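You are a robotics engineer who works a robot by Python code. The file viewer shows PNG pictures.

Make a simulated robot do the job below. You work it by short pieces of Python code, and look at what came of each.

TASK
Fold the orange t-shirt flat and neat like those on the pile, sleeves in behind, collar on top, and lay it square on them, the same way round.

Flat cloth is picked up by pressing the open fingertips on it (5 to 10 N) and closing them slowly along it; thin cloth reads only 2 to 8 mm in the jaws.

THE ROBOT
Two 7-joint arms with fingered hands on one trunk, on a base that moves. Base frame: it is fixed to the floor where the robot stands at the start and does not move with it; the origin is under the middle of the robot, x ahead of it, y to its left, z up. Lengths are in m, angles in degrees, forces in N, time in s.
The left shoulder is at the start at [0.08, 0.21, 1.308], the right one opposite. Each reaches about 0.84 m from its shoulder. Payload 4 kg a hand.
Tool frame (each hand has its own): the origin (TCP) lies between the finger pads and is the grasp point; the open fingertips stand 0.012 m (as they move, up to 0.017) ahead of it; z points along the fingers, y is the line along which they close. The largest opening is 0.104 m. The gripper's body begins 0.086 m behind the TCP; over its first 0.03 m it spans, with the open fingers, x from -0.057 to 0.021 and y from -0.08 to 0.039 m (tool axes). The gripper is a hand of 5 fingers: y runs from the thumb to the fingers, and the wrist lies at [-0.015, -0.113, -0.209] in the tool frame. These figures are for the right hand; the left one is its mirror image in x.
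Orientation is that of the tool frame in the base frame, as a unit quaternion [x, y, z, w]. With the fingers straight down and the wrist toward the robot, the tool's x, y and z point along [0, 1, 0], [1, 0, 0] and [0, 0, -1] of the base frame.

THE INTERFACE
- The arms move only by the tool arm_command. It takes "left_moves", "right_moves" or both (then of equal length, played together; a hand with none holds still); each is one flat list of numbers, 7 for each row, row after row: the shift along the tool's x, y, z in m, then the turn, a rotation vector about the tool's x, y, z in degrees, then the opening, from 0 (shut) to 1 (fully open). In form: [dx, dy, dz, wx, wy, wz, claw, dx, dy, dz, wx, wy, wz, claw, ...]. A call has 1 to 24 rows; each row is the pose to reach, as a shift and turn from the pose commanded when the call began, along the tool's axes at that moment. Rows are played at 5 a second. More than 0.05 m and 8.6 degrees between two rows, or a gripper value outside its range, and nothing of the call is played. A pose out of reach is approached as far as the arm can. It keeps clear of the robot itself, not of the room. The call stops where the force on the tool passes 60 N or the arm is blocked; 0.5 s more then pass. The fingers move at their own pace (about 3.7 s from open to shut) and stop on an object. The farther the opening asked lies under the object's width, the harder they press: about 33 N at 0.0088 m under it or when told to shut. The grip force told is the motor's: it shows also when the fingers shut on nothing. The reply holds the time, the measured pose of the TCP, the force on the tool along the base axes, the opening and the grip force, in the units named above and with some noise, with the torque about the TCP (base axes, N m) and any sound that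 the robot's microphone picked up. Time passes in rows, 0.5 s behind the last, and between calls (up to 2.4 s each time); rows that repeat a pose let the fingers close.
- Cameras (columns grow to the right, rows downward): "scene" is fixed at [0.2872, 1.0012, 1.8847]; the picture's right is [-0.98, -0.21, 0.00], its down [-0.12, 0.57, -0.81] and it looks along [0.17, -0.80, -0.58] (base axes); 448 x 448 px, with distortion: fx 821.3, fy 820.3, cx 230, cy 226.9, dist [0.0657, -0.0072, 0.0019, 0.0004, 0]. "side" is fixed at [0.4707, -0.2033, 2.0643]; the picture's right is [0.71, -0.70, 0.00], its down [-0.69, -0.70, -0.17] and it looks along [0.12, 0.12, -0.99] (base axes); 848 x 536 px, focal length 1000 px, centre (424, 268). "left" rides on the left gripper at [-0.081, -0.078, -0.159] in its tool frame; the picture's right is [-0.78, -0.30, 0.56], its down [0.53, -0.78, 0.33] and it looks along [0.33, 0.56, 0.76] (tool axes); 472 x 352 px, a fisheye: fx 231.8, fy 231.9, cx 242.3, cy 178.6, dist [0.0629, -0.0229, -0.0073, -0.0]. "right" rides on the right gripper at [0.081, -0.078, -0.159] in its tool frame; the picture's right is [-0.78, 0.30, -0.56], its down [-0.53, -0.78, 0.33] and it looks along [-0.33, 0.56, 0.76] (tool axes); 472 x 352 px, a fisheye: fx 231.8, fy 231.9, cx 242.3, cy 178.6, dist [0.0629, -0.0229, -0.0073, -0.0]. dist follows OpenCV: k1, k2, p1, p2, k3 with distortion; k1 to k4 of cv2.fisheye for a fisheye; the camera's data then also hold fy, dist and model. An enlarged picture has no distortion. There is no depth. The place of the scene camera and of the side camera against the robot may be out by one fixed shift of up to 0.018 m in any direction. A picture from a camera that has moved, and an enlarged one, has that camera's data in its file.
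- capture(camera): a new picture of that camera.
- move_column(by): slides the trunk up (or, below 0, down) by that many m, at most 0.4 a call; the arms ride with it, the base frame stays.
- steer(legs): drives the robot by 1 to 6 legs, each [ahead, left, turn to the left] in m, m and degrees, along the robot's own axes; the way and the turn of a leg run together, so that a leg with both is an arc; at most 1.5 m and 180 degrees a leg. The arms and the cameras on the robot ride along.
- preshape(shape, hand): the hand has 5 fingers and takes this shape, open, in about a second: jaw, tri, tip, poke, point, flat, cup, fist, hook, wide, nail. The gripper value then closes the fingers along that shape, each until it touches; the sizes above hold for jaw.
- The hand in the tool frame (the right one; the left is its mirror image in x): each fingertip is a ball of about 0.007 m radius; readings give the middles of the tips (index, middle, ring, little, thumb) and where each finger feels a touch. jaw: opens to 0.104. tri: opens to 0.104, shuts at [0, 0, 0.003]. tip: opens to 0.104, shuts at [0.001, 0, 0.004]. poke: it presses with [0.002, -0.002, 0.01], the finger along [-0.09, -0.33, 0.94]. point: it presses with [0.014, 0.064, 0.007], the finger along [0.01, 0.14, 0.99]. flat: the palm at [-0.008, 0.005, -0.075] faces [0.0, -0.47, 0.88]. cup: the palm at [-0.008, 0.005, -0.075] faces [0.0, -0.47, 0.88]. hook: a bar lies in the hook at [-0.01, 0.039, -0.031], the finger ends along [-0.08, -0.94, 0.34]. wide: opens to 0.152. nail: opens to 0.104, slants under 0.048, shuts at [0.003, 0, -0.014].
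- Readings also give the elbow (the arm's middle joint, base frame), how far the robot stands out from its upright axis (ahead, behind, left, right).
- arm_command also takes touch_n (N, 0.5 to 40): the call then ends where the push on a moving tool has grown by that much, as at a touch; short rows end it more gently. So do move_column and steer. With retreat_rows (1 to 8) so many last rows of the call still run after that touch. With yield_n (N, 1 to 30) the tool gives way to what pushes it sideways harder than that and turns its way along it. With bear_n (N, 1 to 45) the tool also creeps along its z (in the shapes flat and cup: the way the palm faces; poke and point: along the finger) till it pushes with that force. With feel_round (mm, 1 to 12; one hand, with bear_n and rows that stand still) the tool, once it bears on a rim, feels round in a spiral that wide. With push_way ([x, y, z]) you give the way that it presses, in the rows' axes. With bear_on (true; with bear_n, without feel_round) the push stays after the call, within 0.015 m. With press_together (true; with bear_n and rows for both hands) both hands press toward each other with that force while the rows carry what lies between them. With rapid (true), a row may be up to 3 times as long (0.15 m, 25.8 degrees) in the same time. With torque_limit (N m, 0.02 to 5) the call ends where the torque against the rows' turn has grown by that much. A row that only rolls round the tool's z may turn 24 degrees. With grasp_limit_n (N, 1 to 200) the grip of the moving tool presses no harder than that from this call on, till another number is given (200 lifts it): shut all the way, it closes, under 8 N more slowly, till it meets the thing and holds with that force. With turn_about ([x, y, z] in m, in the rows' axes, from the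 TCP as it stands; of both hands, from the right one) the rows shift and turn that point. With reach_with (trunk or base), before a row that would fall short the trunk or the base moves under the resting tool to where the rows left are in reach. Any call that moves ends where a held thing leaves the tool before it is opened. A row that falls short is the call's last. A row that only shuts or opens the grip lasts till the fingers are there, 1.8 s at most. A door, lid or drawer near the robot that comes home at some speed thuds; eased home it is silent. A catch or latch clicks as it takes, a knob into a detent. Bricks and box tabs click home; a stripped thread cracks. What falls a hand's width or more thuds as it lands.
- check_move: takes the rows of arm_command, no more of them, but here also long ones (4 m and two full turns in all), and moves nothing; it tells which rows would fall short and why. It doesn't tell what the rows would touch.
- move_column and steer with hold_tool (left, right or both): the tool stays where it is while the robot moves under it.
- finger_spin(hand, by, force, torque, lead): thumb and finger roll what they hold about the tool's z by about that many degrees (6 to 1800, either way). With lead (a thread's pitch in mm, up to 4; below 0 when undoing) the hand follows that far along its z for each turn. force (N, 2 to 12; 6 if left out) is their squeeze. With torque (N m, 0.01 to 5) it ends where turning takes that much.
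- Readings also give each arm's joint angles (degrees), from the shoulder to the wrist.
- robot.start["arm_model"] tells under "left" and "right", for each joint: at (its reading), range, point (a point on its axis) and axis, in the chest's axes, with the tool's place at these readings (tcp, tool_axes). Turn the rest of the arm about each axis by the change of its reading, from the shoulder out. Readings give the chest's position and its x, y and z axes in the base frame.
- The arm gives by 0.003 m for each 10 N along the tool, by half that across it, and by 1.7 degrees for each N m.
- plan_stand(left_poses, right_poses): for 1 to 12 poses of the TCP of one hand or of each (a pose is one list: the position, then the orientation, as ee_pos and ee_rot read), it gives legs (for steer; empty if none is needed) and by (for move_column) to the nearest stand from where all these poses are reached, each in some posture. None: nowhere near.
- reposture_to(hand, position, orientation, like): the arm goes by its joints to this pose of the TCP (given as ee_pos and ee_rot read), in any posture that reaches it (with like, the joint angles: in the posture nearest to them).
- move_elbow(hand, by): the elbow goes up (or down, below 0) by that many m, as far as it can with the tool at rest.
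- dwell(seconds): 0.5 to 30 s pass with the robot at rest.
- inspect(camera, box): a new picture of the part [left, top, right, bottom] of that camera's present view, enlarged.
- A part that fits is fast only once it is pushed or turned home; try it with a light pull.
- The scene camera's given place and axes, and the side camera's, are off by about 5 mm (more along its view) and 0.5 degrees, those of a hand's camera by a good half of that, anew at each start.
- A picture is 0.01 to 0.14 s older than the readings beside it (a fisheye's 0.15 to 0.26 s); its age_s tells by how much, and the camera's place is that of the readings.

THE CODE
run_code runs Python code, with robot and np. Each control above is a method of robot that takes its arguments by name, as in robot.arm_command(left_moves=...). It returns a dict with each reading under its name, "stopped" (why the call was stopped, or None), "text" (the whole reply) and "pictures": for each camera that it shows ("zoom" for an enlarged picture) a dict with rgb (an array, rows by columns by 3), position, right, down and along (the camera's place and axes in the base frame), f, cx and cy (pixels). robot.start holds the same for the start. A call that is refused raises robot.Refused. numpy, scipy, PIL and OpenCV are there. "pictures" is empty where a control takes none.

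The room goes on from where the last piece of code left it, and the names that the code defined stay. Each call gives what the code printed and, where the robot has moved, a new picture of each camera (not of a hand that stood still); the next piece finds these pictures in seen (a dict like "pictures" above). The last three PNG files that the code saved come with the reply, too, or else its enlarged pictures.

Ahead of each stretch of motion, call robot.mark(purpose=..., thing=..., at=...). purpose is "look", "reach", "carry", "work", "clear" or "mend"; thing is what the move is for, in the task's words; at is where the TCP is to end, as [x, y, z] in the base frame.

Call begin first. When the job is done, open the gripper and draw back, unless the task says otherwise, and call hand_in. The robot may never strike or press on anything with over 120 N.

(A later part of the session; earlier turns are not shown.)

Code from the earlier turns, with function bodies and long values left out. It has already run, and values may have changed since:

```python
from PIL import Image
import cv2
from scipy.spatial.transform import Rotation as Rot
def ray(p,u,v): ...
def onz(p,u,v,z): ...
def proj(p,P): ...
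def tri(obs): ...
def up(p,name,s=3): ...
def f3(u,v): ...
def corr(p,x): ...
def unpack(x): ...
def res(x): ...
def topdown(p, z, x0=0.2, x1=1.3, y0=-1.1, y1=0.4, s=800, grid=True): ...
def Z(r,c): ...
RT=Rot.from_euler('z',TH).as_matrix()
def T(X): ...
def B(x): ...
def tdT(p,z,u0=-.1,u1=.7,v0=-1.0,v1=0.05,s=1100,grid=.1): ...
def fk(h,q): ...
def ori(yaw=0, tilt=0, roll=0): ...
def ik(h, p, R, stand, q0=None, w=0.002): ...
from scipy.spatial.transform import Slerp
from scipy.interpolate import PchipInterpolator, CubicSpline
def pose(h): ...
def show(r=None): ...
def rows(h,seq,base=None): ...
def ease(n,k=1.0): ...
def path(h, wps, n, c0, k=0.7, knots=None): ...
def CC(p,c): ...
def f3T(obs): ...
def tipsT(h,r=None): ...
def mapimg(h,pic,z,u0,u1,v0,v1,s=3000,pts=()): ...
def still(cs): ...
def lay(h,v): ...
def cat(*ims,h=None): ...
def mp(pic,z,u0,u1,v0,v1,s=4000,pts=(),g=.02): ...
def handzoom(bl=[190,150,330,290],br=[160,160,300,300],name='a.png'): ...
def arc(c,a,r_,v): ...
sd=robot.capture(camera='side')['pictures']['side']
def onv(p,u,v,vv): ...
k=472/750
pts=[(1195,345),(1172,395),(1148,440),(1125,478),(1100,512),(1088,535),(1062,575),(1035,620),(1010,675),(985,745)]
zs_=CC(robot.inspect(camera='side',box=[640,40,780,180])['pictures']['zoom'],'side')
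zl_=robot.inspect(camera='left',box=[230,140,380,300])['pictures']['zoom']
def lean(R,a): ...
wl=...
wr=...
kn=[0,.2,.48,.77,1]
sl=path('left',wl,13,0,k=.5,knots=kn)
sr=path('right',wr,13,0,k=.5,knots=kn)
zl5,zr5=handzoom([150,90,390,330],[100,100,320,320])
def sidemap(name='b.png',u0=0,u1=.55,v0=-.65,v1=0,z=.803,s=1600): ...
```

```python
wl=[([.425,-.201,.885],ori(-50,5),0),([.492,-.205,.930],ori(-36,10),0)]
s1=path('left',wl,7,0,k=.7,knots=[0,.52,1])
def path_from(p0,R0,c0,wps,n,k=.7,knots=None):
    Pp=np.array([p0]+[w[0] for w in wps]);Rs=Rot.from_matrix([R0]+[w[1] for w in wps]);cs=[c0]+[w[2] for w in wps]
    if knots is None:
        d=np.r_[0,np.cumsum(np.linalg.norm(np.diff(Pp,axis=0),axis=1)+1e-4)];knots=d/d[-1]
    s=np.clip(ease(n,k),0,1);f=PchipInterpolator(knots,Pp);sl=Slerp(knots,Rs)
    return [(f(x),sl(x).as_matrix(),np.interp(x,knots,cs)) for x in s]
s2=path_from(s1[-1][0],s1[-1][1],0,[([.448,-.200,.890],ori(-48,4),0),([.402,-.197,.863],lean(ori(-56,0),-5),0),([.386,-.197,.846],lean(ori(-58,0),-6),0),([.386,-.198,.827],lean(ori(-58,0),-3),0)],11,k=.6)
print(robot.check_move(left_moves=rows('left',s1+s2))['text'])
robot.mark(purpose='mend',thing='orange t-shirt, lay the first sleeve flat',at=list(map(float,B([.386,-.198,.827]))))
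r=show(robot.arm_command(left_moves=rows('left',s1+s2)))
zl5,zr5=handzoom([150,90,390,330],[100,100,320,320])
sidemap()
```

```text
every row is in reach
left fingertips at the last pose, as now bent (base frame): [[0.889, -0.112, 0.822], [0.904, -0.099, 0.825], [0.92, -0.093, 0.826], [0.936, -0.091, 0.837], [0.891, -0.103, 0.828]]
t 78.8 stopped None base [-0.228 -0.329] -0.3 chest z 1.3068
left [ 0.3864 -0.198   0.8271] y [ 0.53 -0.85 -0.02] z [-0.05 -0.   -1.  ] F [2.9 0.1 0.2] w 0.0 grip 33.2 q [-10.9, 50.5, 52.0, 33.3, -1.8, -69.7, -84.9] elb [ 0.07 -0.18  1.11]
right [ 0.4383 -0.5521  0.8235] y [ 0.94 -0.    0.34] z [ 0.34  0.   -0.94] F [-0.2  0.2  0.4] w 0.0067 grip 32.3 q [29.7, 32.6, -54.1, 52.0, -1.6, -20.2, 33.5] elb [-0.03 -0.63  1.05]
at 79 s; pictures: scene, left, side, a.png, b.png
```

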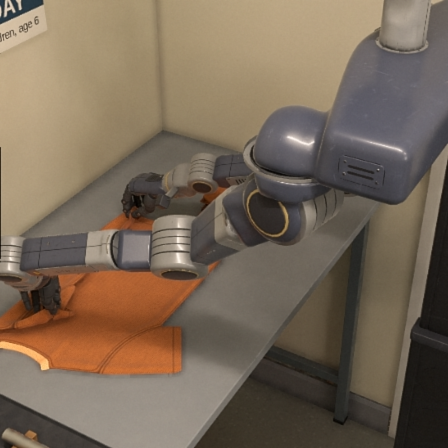

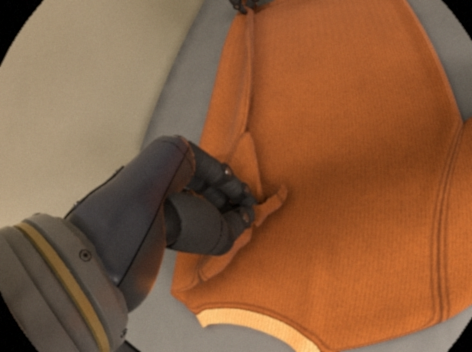

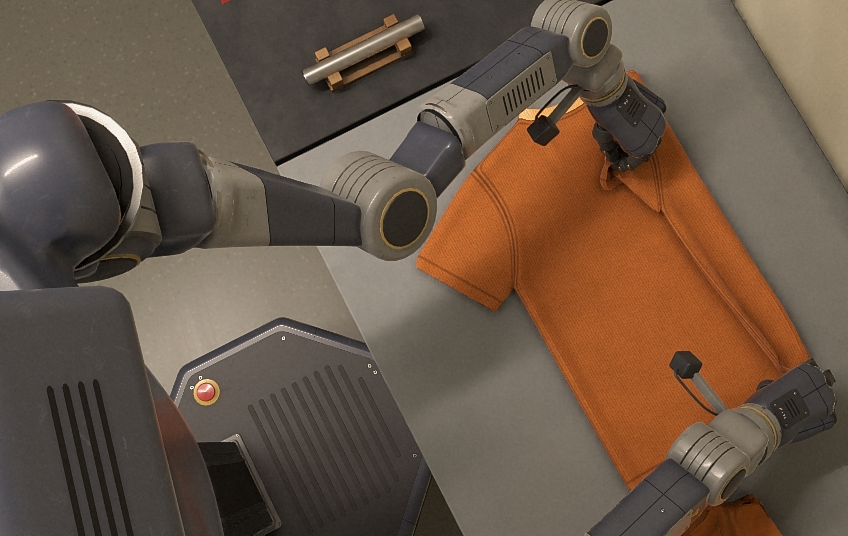

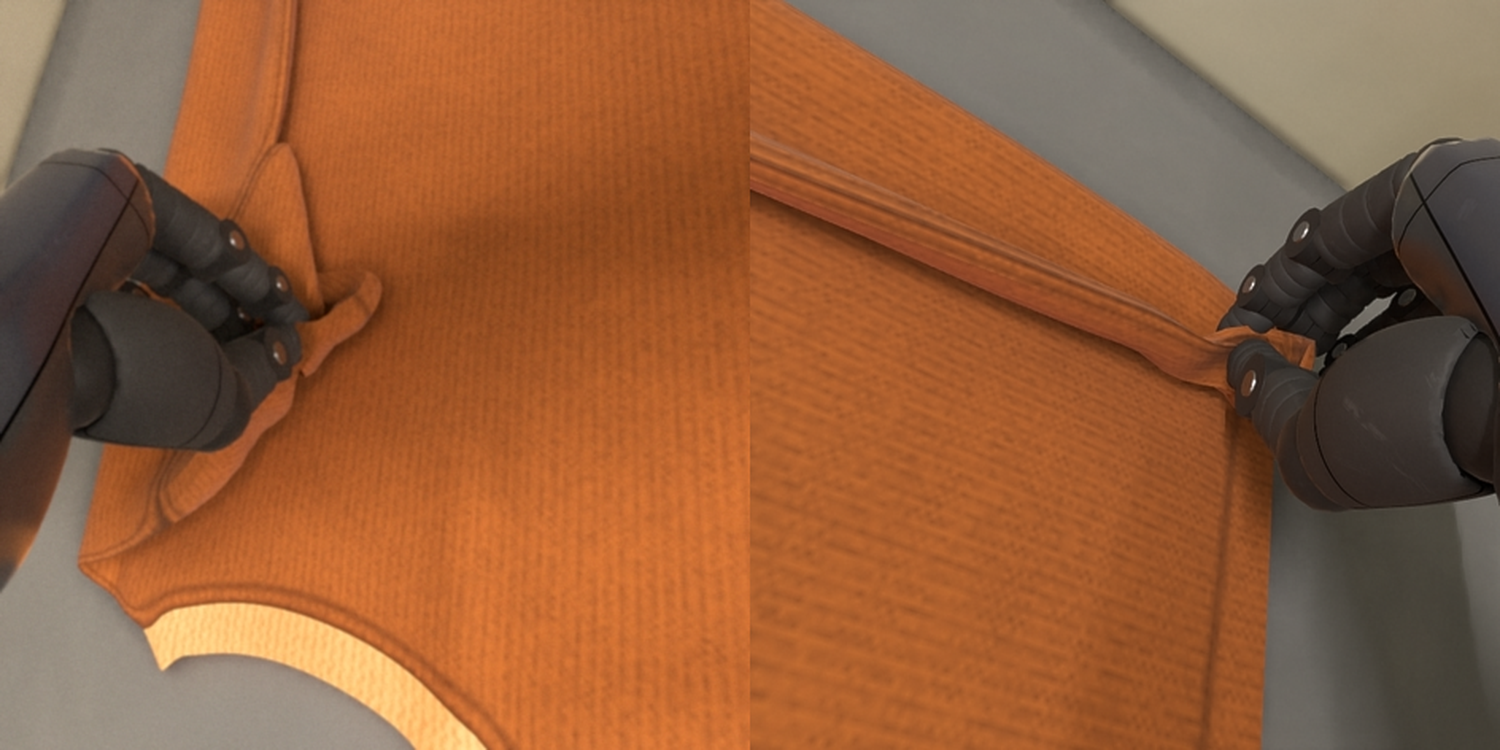

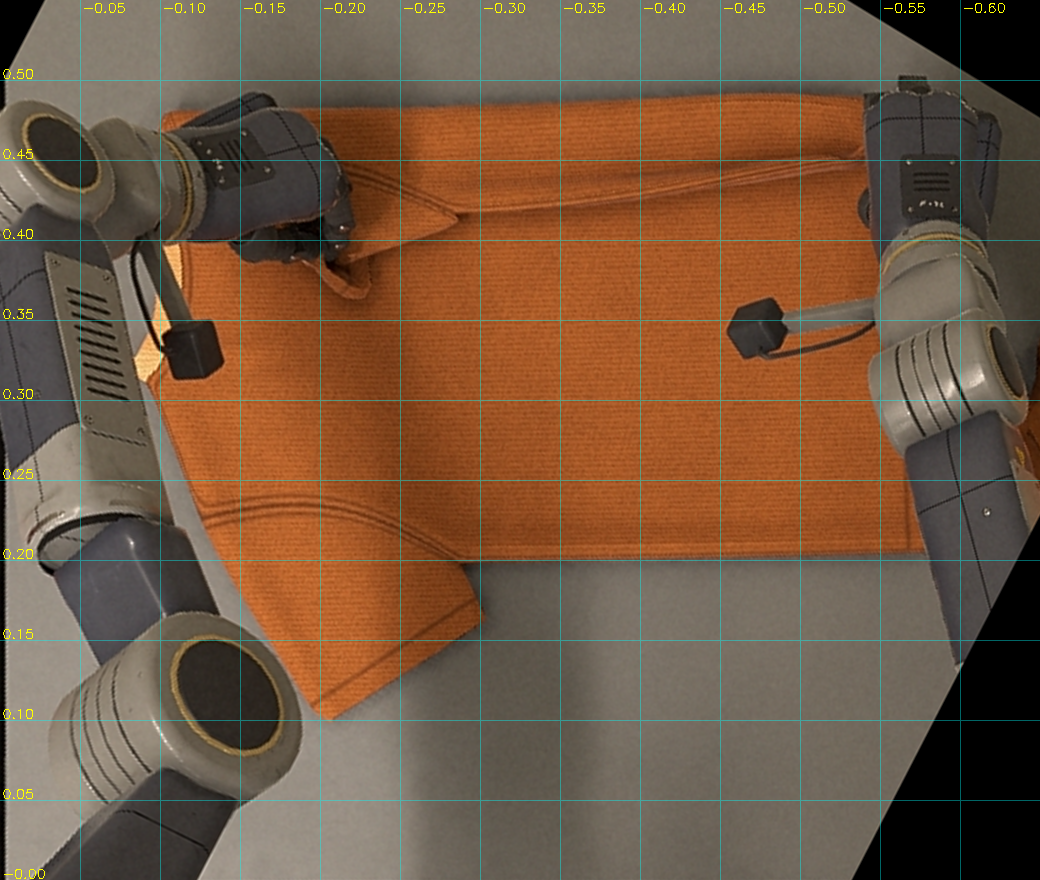

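```python
def release(h,sign,brush,c1=.24):
    # open with one side staying put, then brush the upturned edge over; sign=-1: toward the thumb side
    p,R=pose(h);d=R[:,1].copy();d[2]=0;d/=np.linalg.norm(d);d*=sign
    s=[(p+d*c*.052+[0,0,c*.010],R,c) for c in np.linspace(0,c1,5)[1:]]
    s+=[(s[-1][0]+d*brush*f+[0,0,z],R,c1) for f,z in((.4,0),(.8,.003),(1.1,.012))]
    return s
sl=release('left',-1,.018);sr=release('right',-1,.028)
RB=ori(0,1.5)
hL=np.array([.112,-.213,.838]);hR=np.array([.213,-.558,.838])
sl+=path_from(sl[-1][0],sl[-1][1],.24,[([.33,-.17,.885],ori(-46,0),.28),([.17,-.2,.885],ori(-10,1),.3),(hL,RB,.3)],14,k=.5)
sr+=path_from(sr[-1][0],sr[-1][1],.24,[([.36,-.553,.87],ori(0,15),.28),([.25,-.557,.87],ori(0,4),.3),(hR,RB,.3)],14,k=.5)
print(robot.check_move(left_moves=rows('left',sl),right_moves=rows('right',sr))['text'])
robot.mark(purpose='reach',thing='orange t-shirt, second sleeve and hem corner',at=list(map(float,B(hL))))
r=show(robot.arm_command(left_moves=rows('left',sl),right_moves=rows('right',sr)))
zl6=robot.inspect(camera='left',box=[190,140,350,300])['pictures']['zoom'];zr6=robot.inspect(camera='right',box=[160,150,300,290])['pictures']['zoom']
Image.fromarray(cat(mp(zl6,.803,.05,.2,-.28,-.14,pts=tipsT('left')),mp(zr6,.803,.14,.29,-.62,-.48,pts=tipsT('right')))).save('a.png')
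sidemap()
a=robot.inspect(camera='scene',box=[0,190,220,410])['pictures']['zoom'];Image.fromarray(a['rgb']).resize((896,896),Image.LANCZOS).save('c.png')
```

```text
every row is in reach
left fingertips at the last pose, as now bent (base frame): [[0.635, -0.044, 0.833], [0.633, -0.025, 0.836], [0.636, -0.008, 0.838], [0.642, 0.006, 0.85], [0.629, -0.038, 0.839]]
right fingertips at the last pose, as now bent (base frame): [[0.637, -0.391, 0.833], [0.628, -0.406, 0.835], [0.62, -0.42, 0.836], [0.617, -0.434, 0.85], [0.626, -0.392, 0.84]]
t 83.5 stopped None base [-0.228 -0.329] -0.3 chest z 1.3076
left [ 0.111  -0.2127  0.8383] y [1.   0.   0.03] z [ 0.03  0.   -1.  ] F [ 3.4 -2.2  0.2] w 0.0295 grip 0.1 q [-62.8, -27.3, 21.0, 111.0, -20.7, -59.2, 53.2] elb [-0.22  0.01  1.05]
right [ 0.2123 -0.5573  0.8373] y [ 1.   -0.    0.03] z [ 0.03 -0.   -1.  ] F [-0.6  0.9  0.4] w 0.0306 grip 0.0 q [72.4, -13.2, -55.3, 98.8, 2.8, -54.8, -22.6] elb [-0.19 -0.47  1.02]
at 84 s; pictures: scene, right, left, side, a.png, b.png, c.png
```

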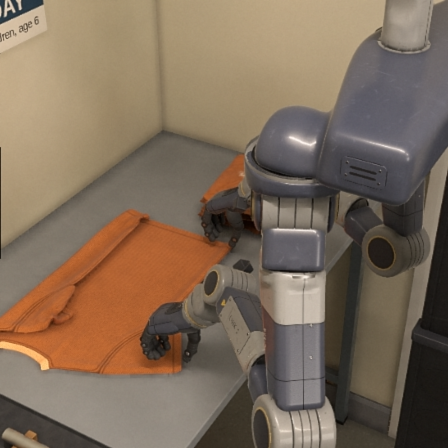

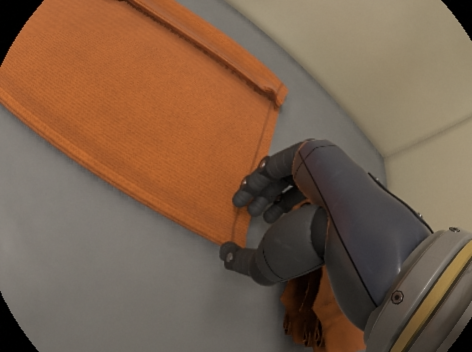

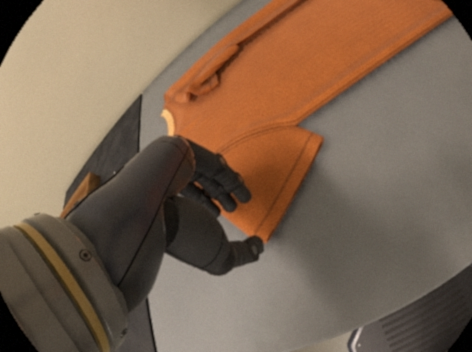

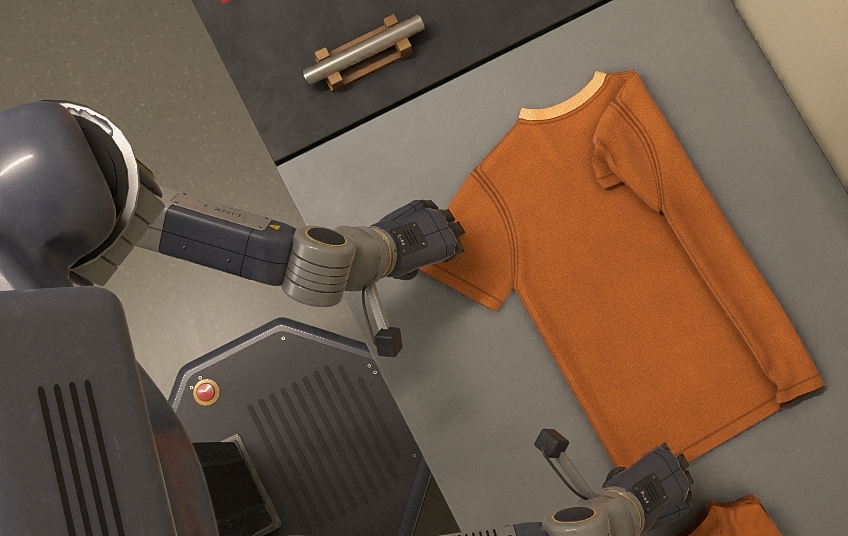

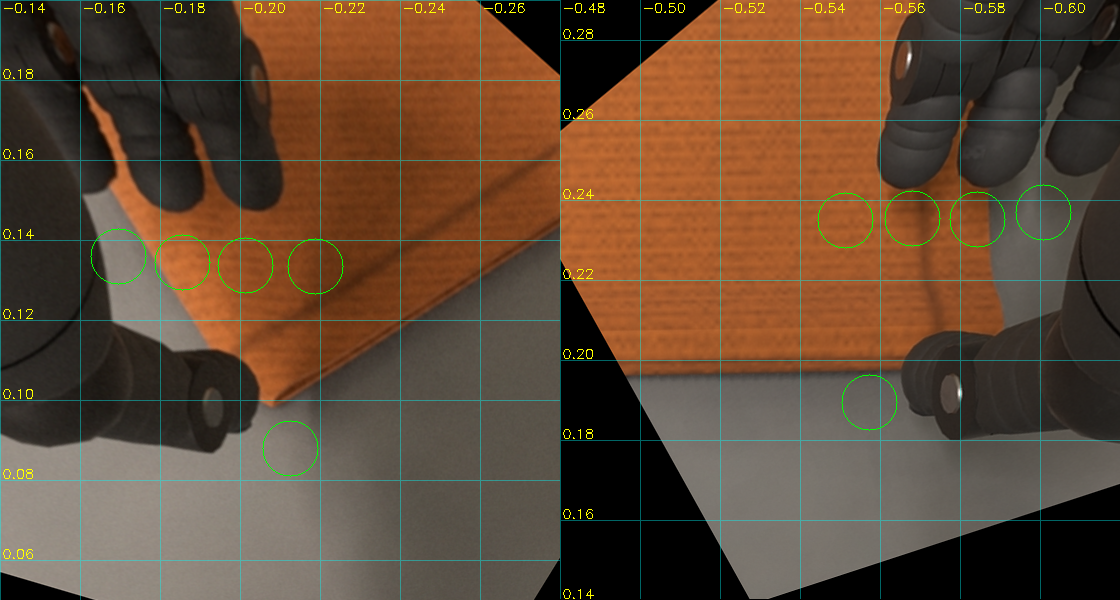

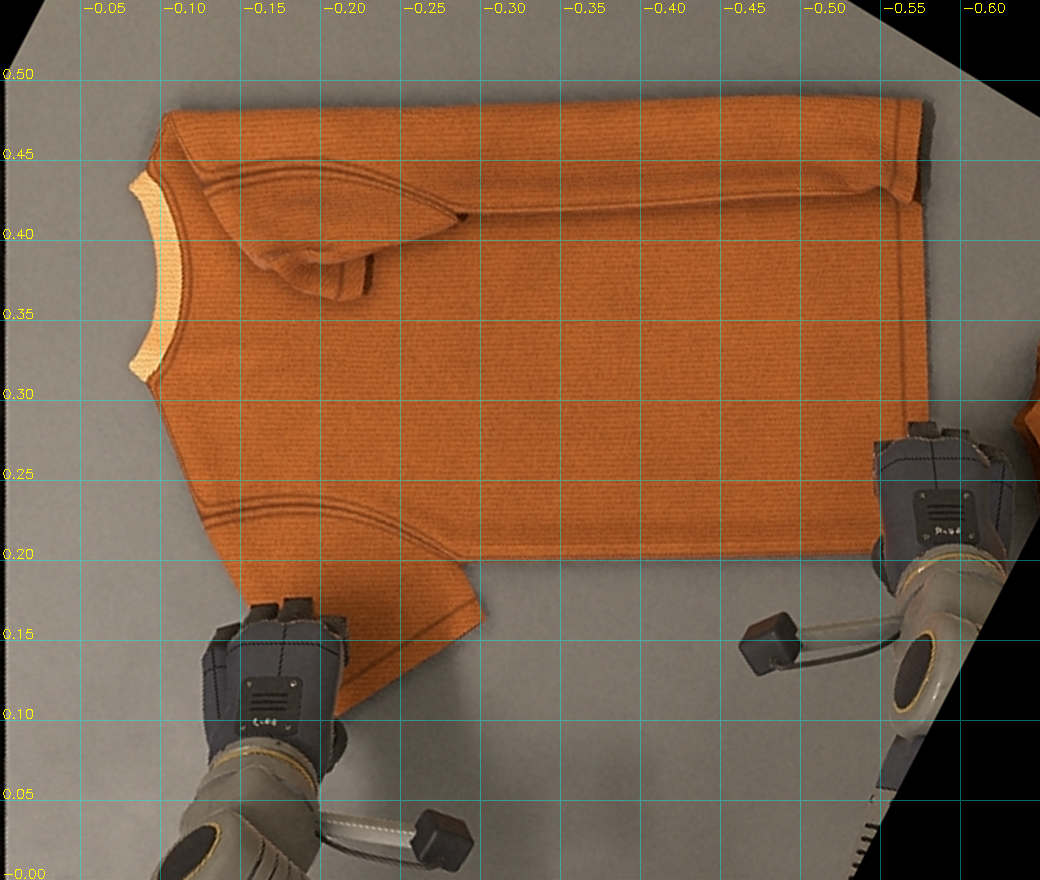

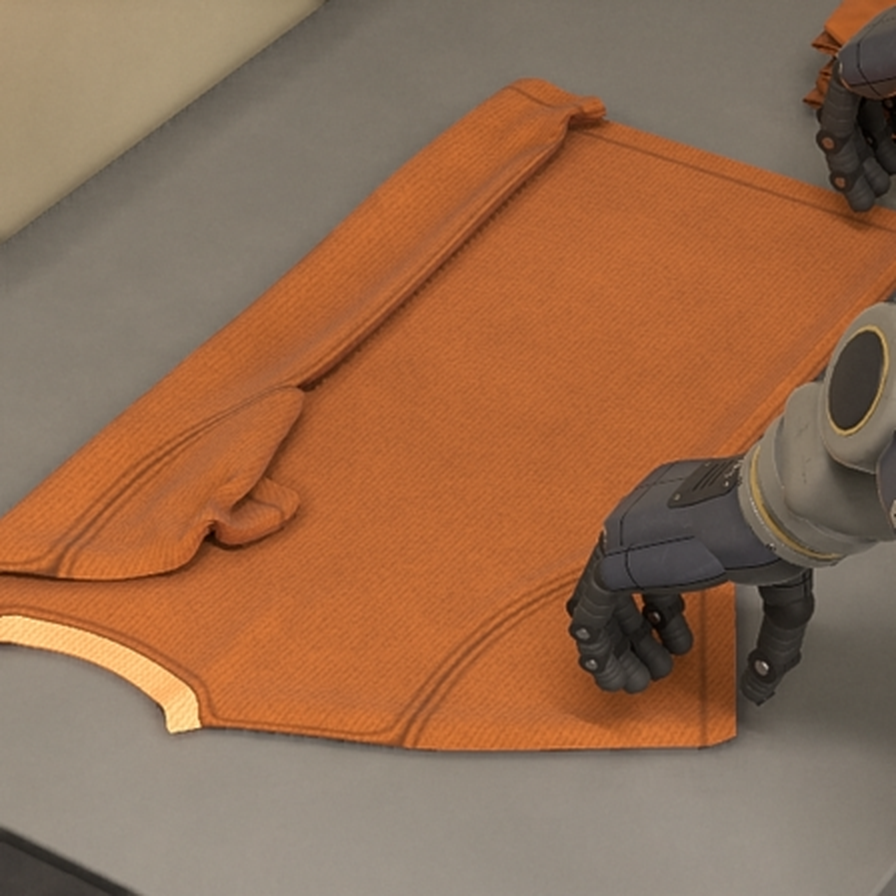

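```python
zs=CC(robot.inspect(camera='side',box=[570,90,690,220])['pictures']['zoom'],'side')
zsc=CC(robot.inspect(camera='scene',box=[10,270,90,350])['pictures']['zoom'],'scene')
zl7=robot.inspect(camera='left',box=[165,30,255,120])['pictures']['zoom']
Image.fromarray(cat(zs['rgb'],zsc['rgb'],zl7['rgb'])).save('a.png')
```

```text
at 84 s; pictures: a.png
```

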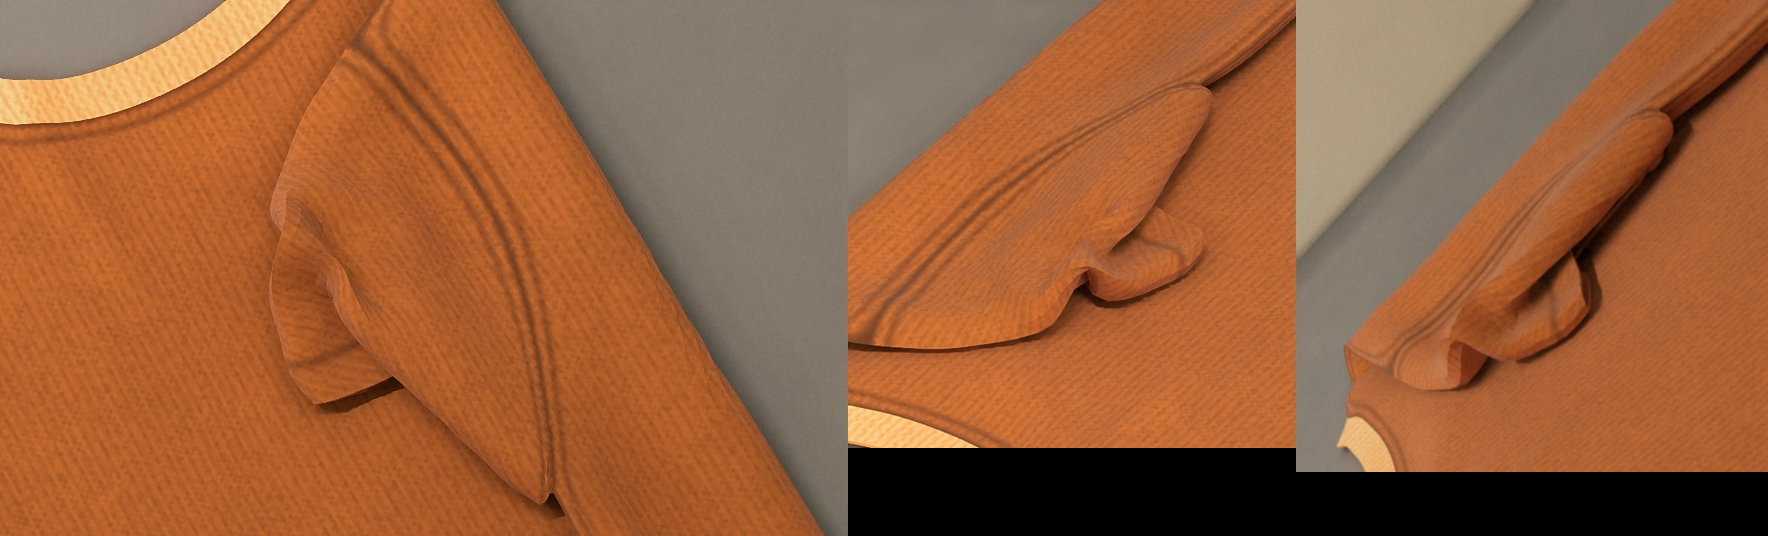

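```python
print('crest',f3T([(zs,288,200),(zsc,232,265),(zl7,158,338)]))
print('crest2',f3T([(zs,345,280),(zsc,262,225)]))
print('cuff corner',f3T([(zs,316,403),(zsc,356,232),(zl7,290,305)]))
print('armpit',f3T([(zs,545,498),(zsc,360,88),(zl7,368,113)]))
print('armhole top',f3T([(zs,345,52),(zsc,22,343),(zl7,100,370)]))
```

```text
crest (array([ 0.3795, -0.1744,  0.8258]), [0.0072, 0.0042, 0.0041])
crest2 (array([ 0.3843, -0.1995,  0.8259]), [0.0019, 0.0019])
cuff corner (array([ 0.3641, -0.2267,  0.807 ]), [0.0005, 0.0024, 0.0022])
armpit (array([ 0.4104, -0.2871,  0.8137]), [0.0005, 0.0004, 0.0002])
armhole top (array([ 0.4311, -0.1293,  0.8047]), [0.0019, 0.0014, 0.0017])
at 84 s; pictures: none, as the robot has not moved
```

```python
Rc=ori(-8,0)
pc=np.array([.356,-.214,.826])
sl=path('left',[([.22,-.213,.86],ori(-4,0),.22),([.335,-.212,.845],Rc,.17),(pc,Rc,.17)],10,.3,k=.7)
robot.mark(purpose='mend',thing='orange t-shirt, bunched cuff of the first sleeve',at=list(map(float,B(pc))))
r=show(robot.arm_command(left_moves=rows('left',sl)))
zl8=robot.inspect(camera='left',box=[200,150,320,270])['pictures']['zoom']
print(tipsT('left').round(4))
Image.fromarray(cat(cv2.resize(zl8['rgb'],(720,720),interpolation=cv2.INTER_CUBIC),mp(zl8,.81,.31,.43,-.27,-.15,6000,pts=tipsT('left')))).save('a.png')
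```

```text
t 86.1 stopped None base [-0.228 -0.329] -0.3 chest z 1.3073
left [ 0.3563 -0.2146  0.8258] y [ 0.99 -0.14 -0.  ] z [-0. -0. -1.] F [ 1.5 -0.4 -0.9] w 0.0191 grip 0.2 q [-39.5, 29.5, 51.9, 66.1, -11.4, -50.1, -18.9] elb [-0.05 -0.22  1.04]
right [ 0.2121 -0.5577  0.8371] y [ 1.   -0.    0.03] z [ 0.03 -0.   -1.  ] F [-0.  -0.9 -0.4] w 0.0306 grip 0.1 q [72.3, -13.5, -55.0, 99.0, 2.8, -54.8, -22.9] elb [-0.19 -0.47  1.02]
[[ 0.3709 -0.2227  0.822 ]
 [ 0.3741 -0.2053  0.8217]
 [ 0.3766 -0.19    0.8257]
 [ 0.3811 -0.1747  0.8374]
 [ 0.3398 -0.2123  0.8226]]
at 86 s; pictures: scene, left, side, a.png
```

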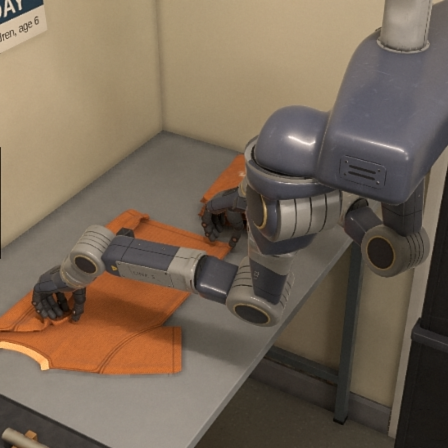

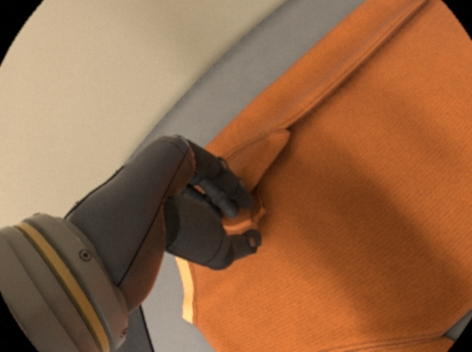

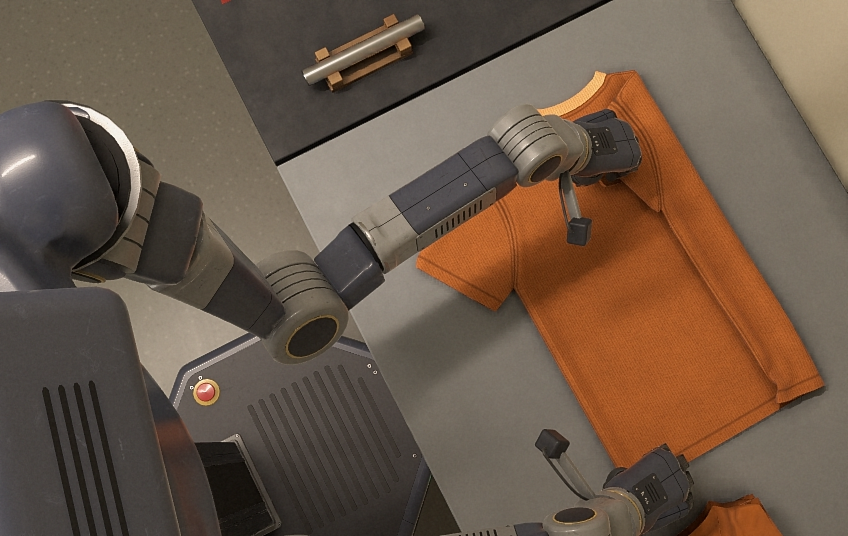

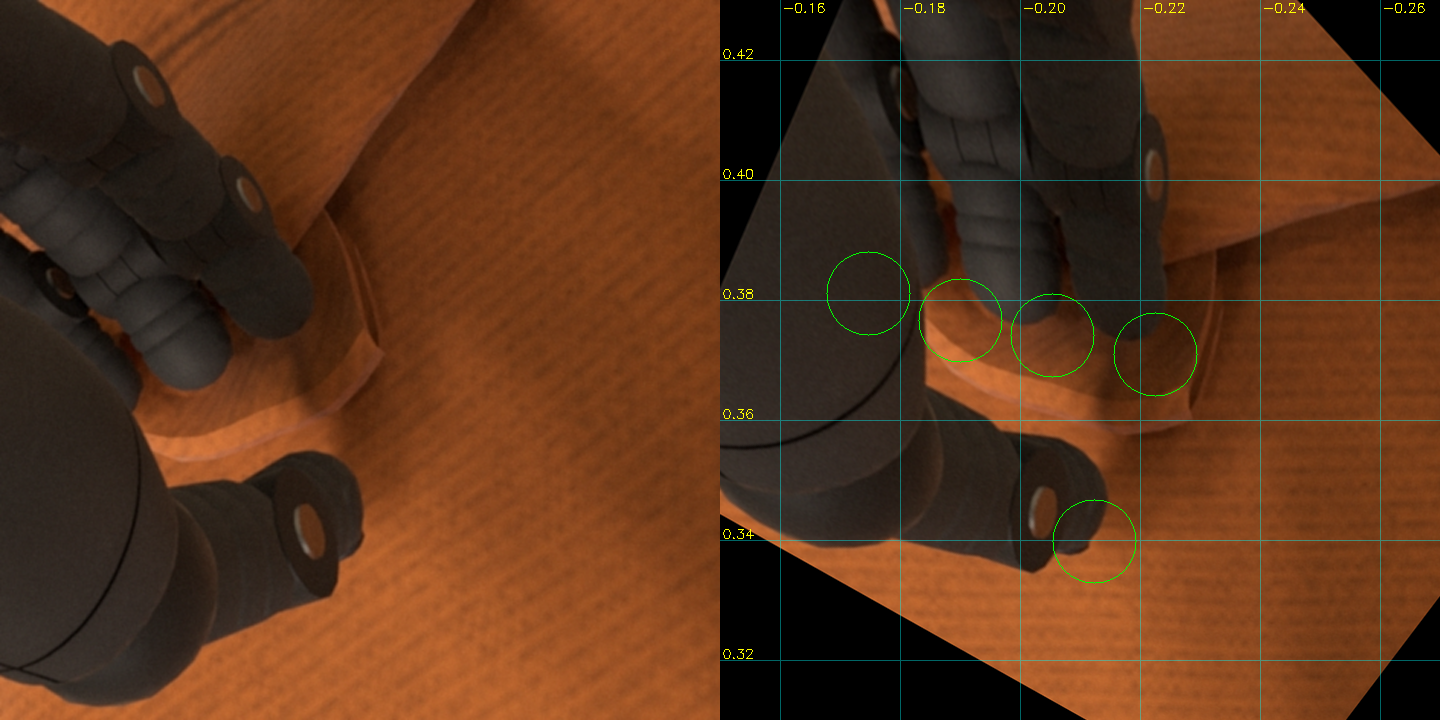

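```python
d=Rc[:,1]
p1=np.array([.361,-.213,.8195])
sl=[(np.array([.359,-.2135,.822]),Rc,.17),(p1,Rc,.17)]+[(p1+d*(.17-c)*.052,Rc,c) for c in(.12,.07,.02,0,0)]
robot.mark(purpose='mend',thing='orange t-shirt, bunched cuff of the first sleeve',at=list(map(float,B(p1))))
r=show(robot.arm_command(left_moves=rows('left',sl)))
if r['left_gripper_width']>.0008:
    sl=path('left',[([.34,-.205,.826],Rc,0),([.318,-.199,.823],Rc,0)],6,0,k=.6)
    robot.mark(purpose='mend',thing='orange t-shirt, draw the first sleeve flat',at=list(map(float,B([.318,-.199,.823]))))
    r=show(robot.arm_command(left_moves=rows('left',sl)))
zl8=robot.inspect(camera='left',box=[170,90,370,290])['pictures']['zoom']
zsc=robot.inspect(camera='scene',box=[0,260,120,380])['pictures']['zoom']
Image.fromarray(cat(zl8['rgb'],zsc['rgb'])).resize((1500,770),Image.LANCZOS).save('a.png')
sidemap()
```

```text
t 88.0 stopped None base [-0.228 -0.329] -0.3 chest z 1.3073
left [ 0.37   -0.2144  0.8201] y [ 0.99 -0.14 -0.  ] z [-0. -0. -1.] F [ 0.5 -0.9  1.1] w 0.0 grip 14.6 q [-36.5, 32.0, 51.1, 61.4, -12.5, -48.0, -19.9] elb [-0.04 -0.23  1.05]
right [ 0.2123 -0.5579  0.8371] y [ 1.   -0.    0.03] z [ 0.03 -0.   -1.  ] F [ 0.1 -0.9 -0.6] w 0.0306 grip 0.1 q [72.3, -13.4, -55.0, 99.0, 2.8, -54.8, -22.9] elb [-0.19 -0.47  1.02]
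at 88 s; pictures: scene, left, side, a.png, b.png
```

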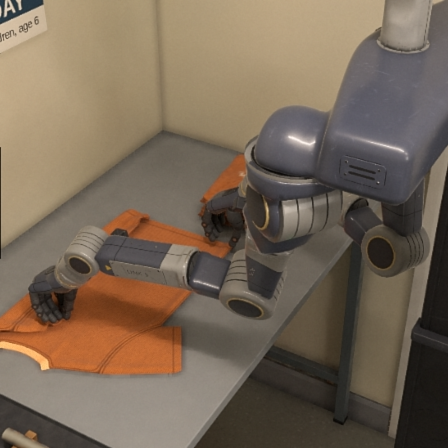

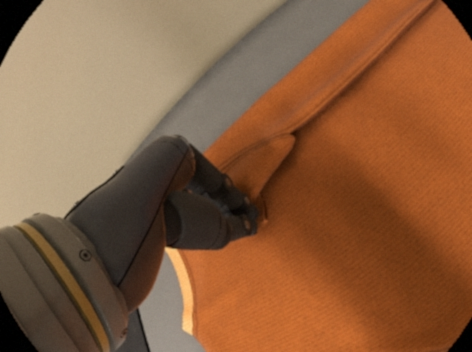

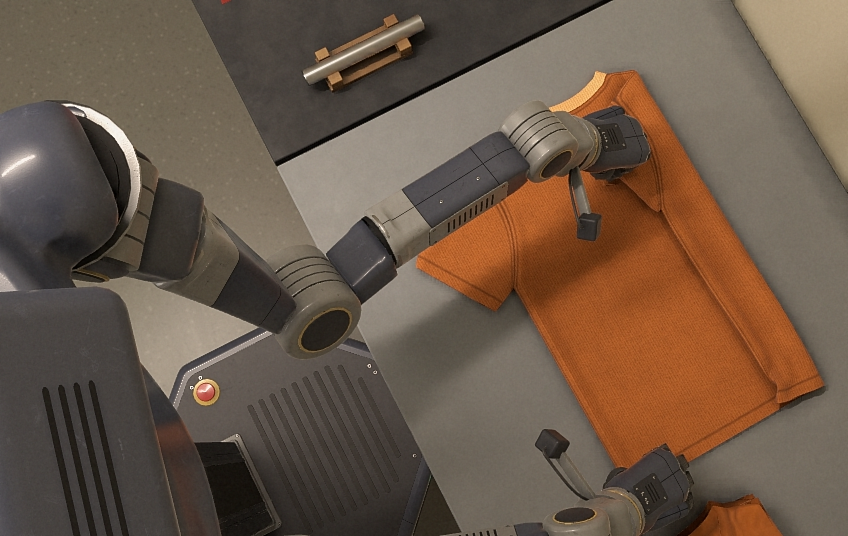

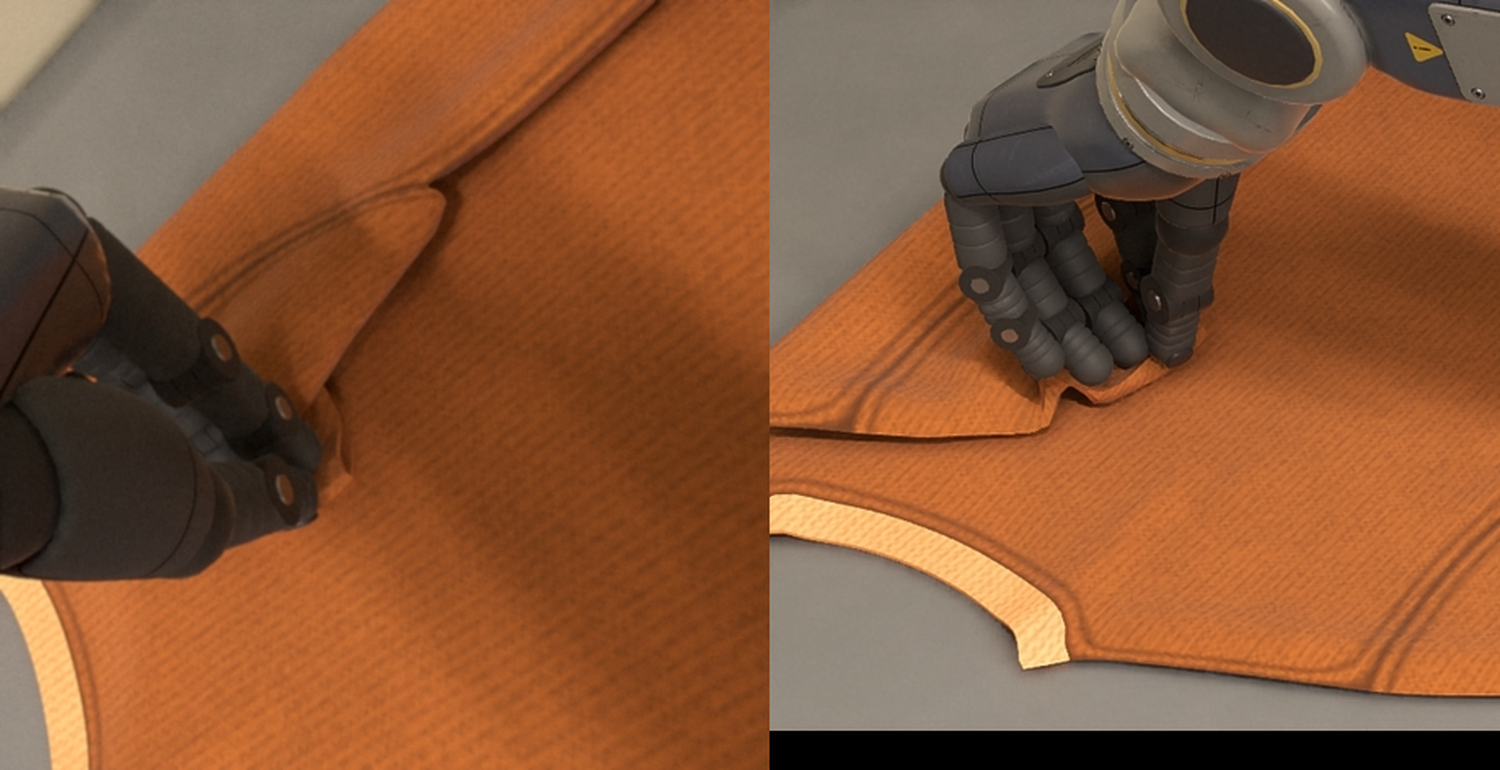

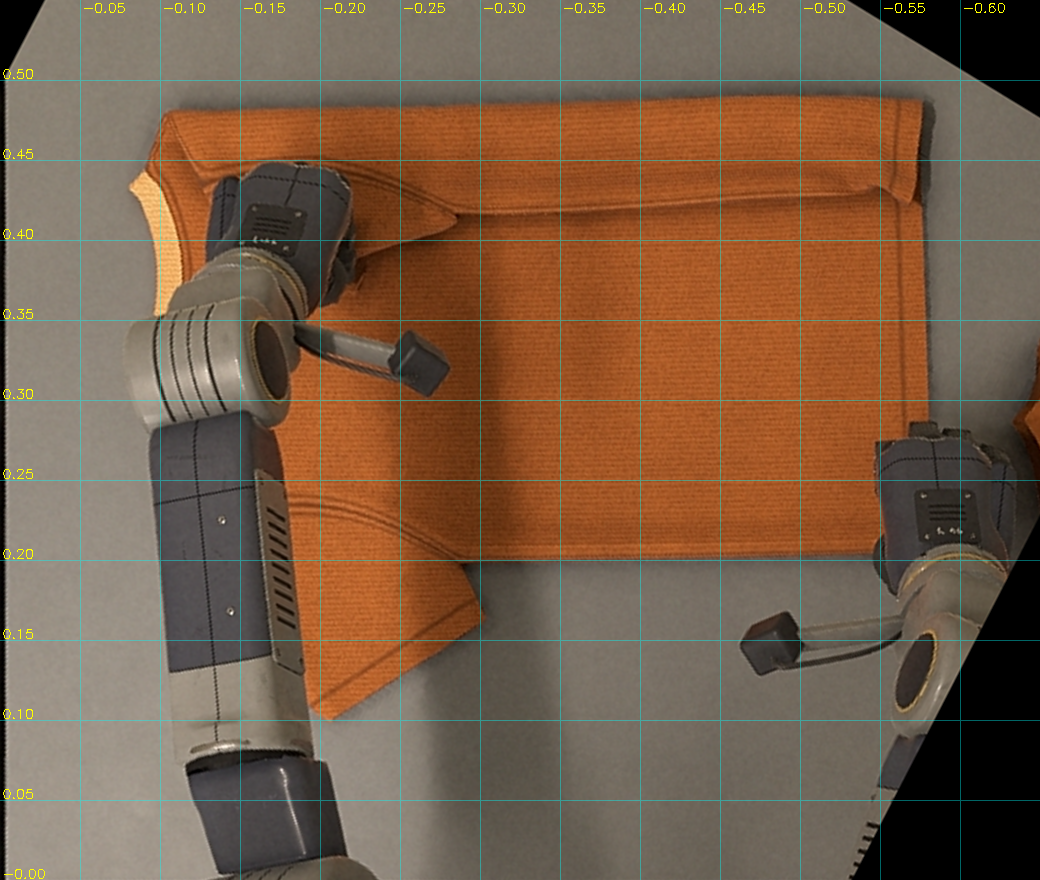

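```python
sl=path('left',[([.35,-.209,.8178],Rc,0),([.315,-.199,.8178],Rc,0)],7,0,k=.6)
robot.mark(purpose='mend',thing='orange t-shirt, draw the first sleeve flat',at=list(map(float,B([.315,-.199,.818]))))
r=show(robot.arm_command(left_moves=rows('left',sl)))
zl8=robot.inspect(camera='left',box=[170,90,370,290])['pictures']['zoom']
zsc=robot.inspect(camera='scene',box=[0,260,120,380])['pictures']['zoom']
Image.fromarray(cat(zl8['rgb'],zsc['rgb'])).resize((1500,770),Image.LANCZOS).save('a.png')
sidemap()
```

```text
t 90.0 stopped None base [-0.228 -0.329] -0.3 chest z 1.3073
left [ 0.315  -0.1987  0.8176] y [ 0.99 -0.13  0.  ] z [ 0.01  0.   -1.  ] F [ 2.7 -0.9 -2. ] w 0.0 grip 2.5 q [-45.3, 19.5, 52.5, 75.3, -6.1, -51.1, -15.7] elb [-0.1  -0.2   1.02]
right [ 0.2123 -0.5578  0.8371] y [ 1.   -0.    0.02] z [ 0.02 -0.01 -1.  ] F [ 0.1 -0.9 -0.5] w 0.0306 grip 0.1 q [72.4, -13.4, -55.0, 99.0, 2.8, -54.8, -22.8] elb [-0.19 -0.47  1.02]
at 90 s; pictures: scene, left, side, a.png, b.png
```

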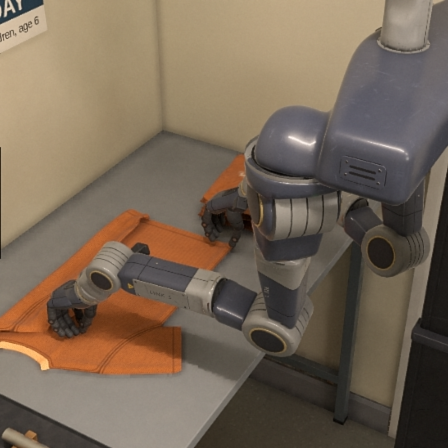

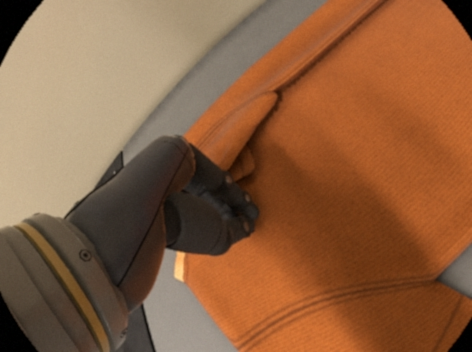

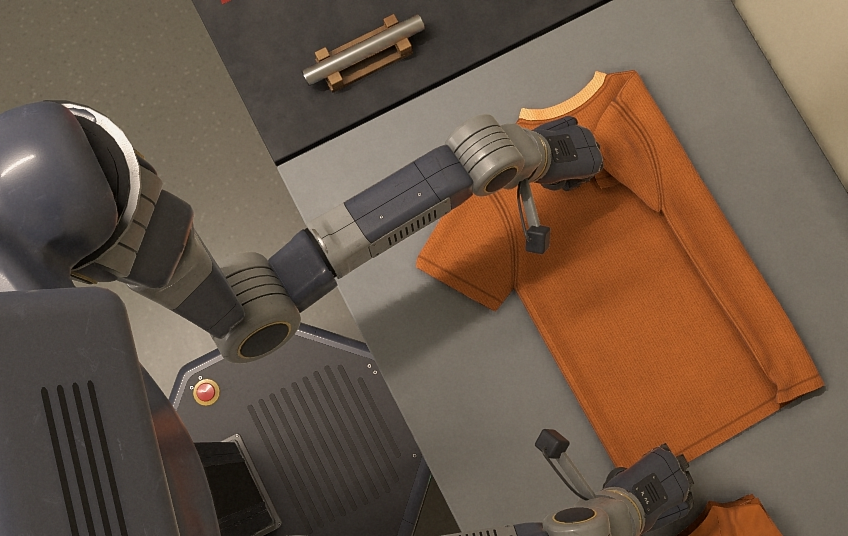

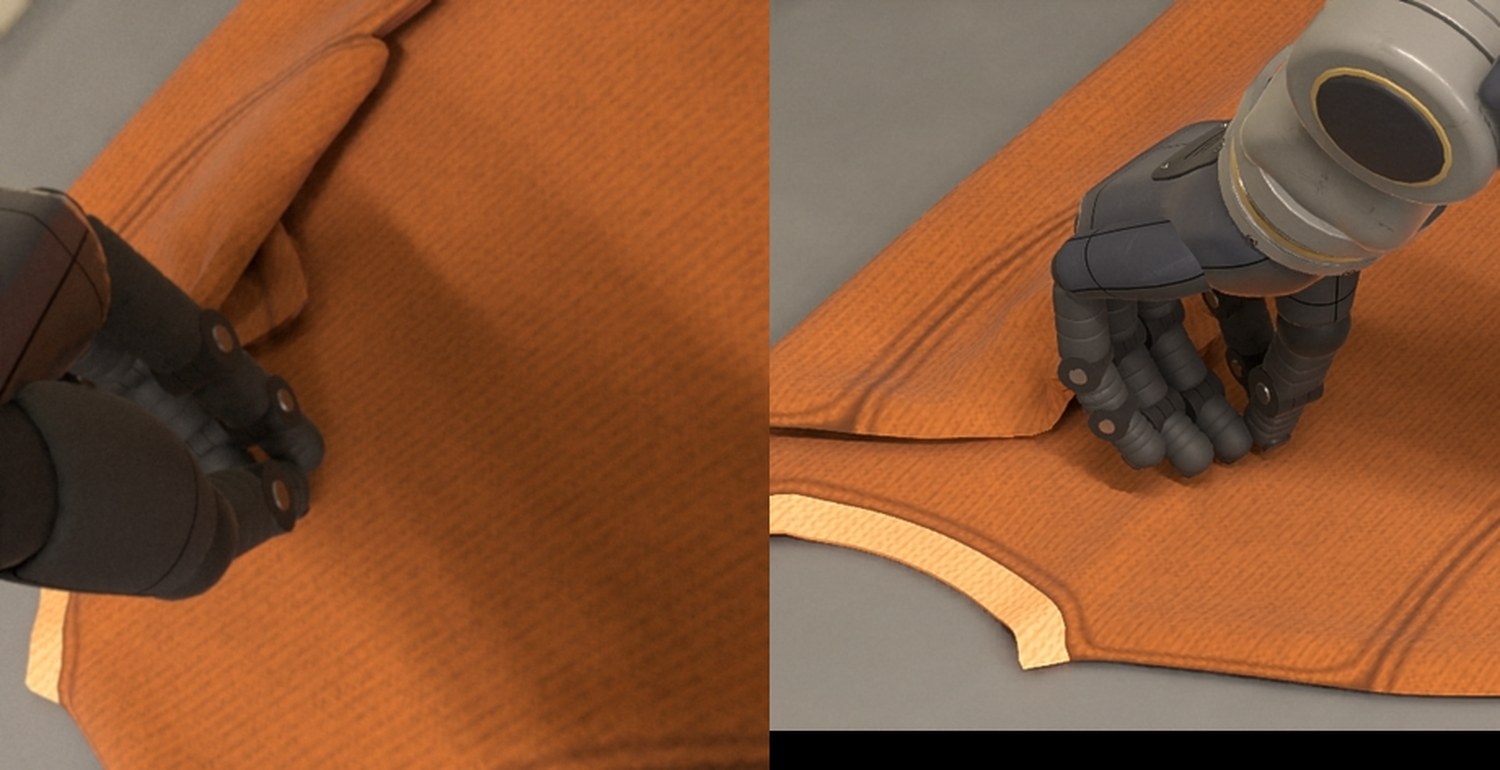

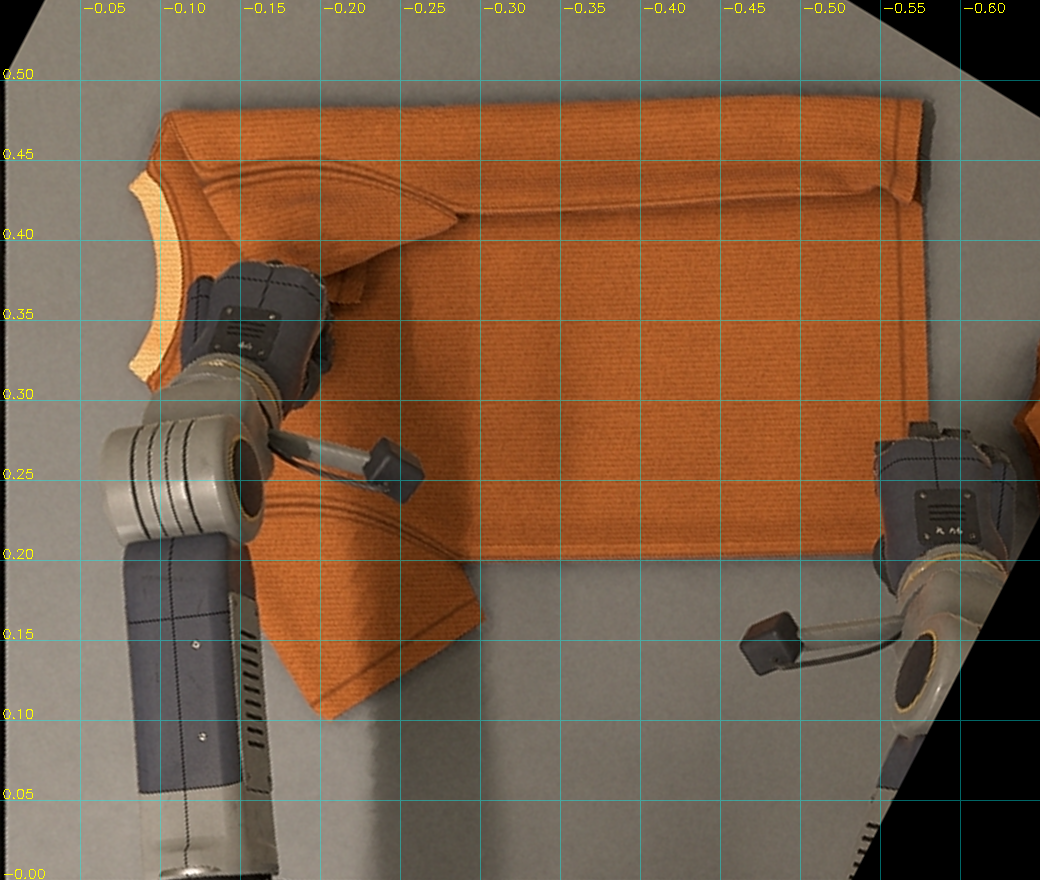

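```python
Rc2=ori(-8,-2.5);d=Rc2[:,1]
p1=np.array([.3635,-.213,.8195])
sl=path('left',[([.335,-.207,.832],Rc2,.14),([.353,-.212,.829],Rc2,.22),(p1,Rc2,.22)],7,0,k=.5)
robot.mark(purpose='mend',thing='orange t-shirt, bunched cuff of the first sleeve',at=list(map(float,B([.3635,-.213,.815]))))
r=show(robot.arm_command(left_moves=rows('left',sl)))
mv=[]
for c in (.22,.22,.22,.22,.17,.12,.07,.02,0):
    mv+=[0,(0.22-c)*.052,0,0,0,0,float(c)]
r=show(robot.arm_command(left_moves=mv,bear_n=3))
print(tipsT('left').round(4))
zl8=robot.inspect(camera='left',box=[200,150,320,270])['pictures']['zoom']
zsc=robot.inspect(camera='scene',box=[10,270,100,360])['pictures']['zoom']
Image.fromarray(cat(zl8['rgb'],zsc['rgb'])).resize((1500,770),Image.LANCZOS).save('a.png')
```

```text
t 91.8 stopped None base [-0.228 -0.329] -0.3 chest z 1.3076
left [ 0.3631 -0.2139  0.819 ] y [ 0.99 -0.14 -0.05] z [-0.05  0.01 -1.  ] F [ 2.1 -1.5  0.7] w 0.0199 grip 0.1 q [-36.6, 32.7, 51.3, 61.4, -14.5, -50.8, -19.1] elb [-0.04 -0.23  1.05]
right [ 0.2124 -0.5578  0.837 ] y [ 1.   -0.    0.03] z [ 0.03 -0.   -1.  ] F [-0.4 -0.7 -1.6] w 0.0306 grip 0.0 q [72.3, -13.5, -54.9, 99.0, 2.8, -54.8, -22.9] elb [-0.19 -0.47  1.02]
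t 94.2 stopped None base [-0.228 -0.329] -0.3 chest z 1.3076
left [ 0.3748 -0.2149  0.8159] y [ 0.99 -0.14 -0.04] z [-0.04  0.01 -1.  ] F [ 3.1 -2.3  1.3] w 0.0 grip 0.1 q [-34.3, 34.8, 50.7, 57.4, -15.6, -48.8, -19.2] elb [-0.02 -0.23  1.05]
right [ 0.2121 -0.558   0.8372] y [ 1.   -0.    0.03] z [ 0.03 -0.   -1.  ] F [-0.1 -0.8 -1.6] w 0.0306 grip 0.1 q [72.3, -13.4, -55.0, 99.0, 2.8, -54.8, -22.9] elb [-0.19 -0.47  1.02]
[[ 0.3784 -0.2218  0.8099]
 [ 0.3821 -0.2054  0.8117]
 [ 0.3812 -0.1888  0.8157]
 [ 0.3835 -0.1733  0.828 ]
 [ 0.366  -0.2133  0.8109]]
at 95 s; pictures: scene, left, side, a.png
```

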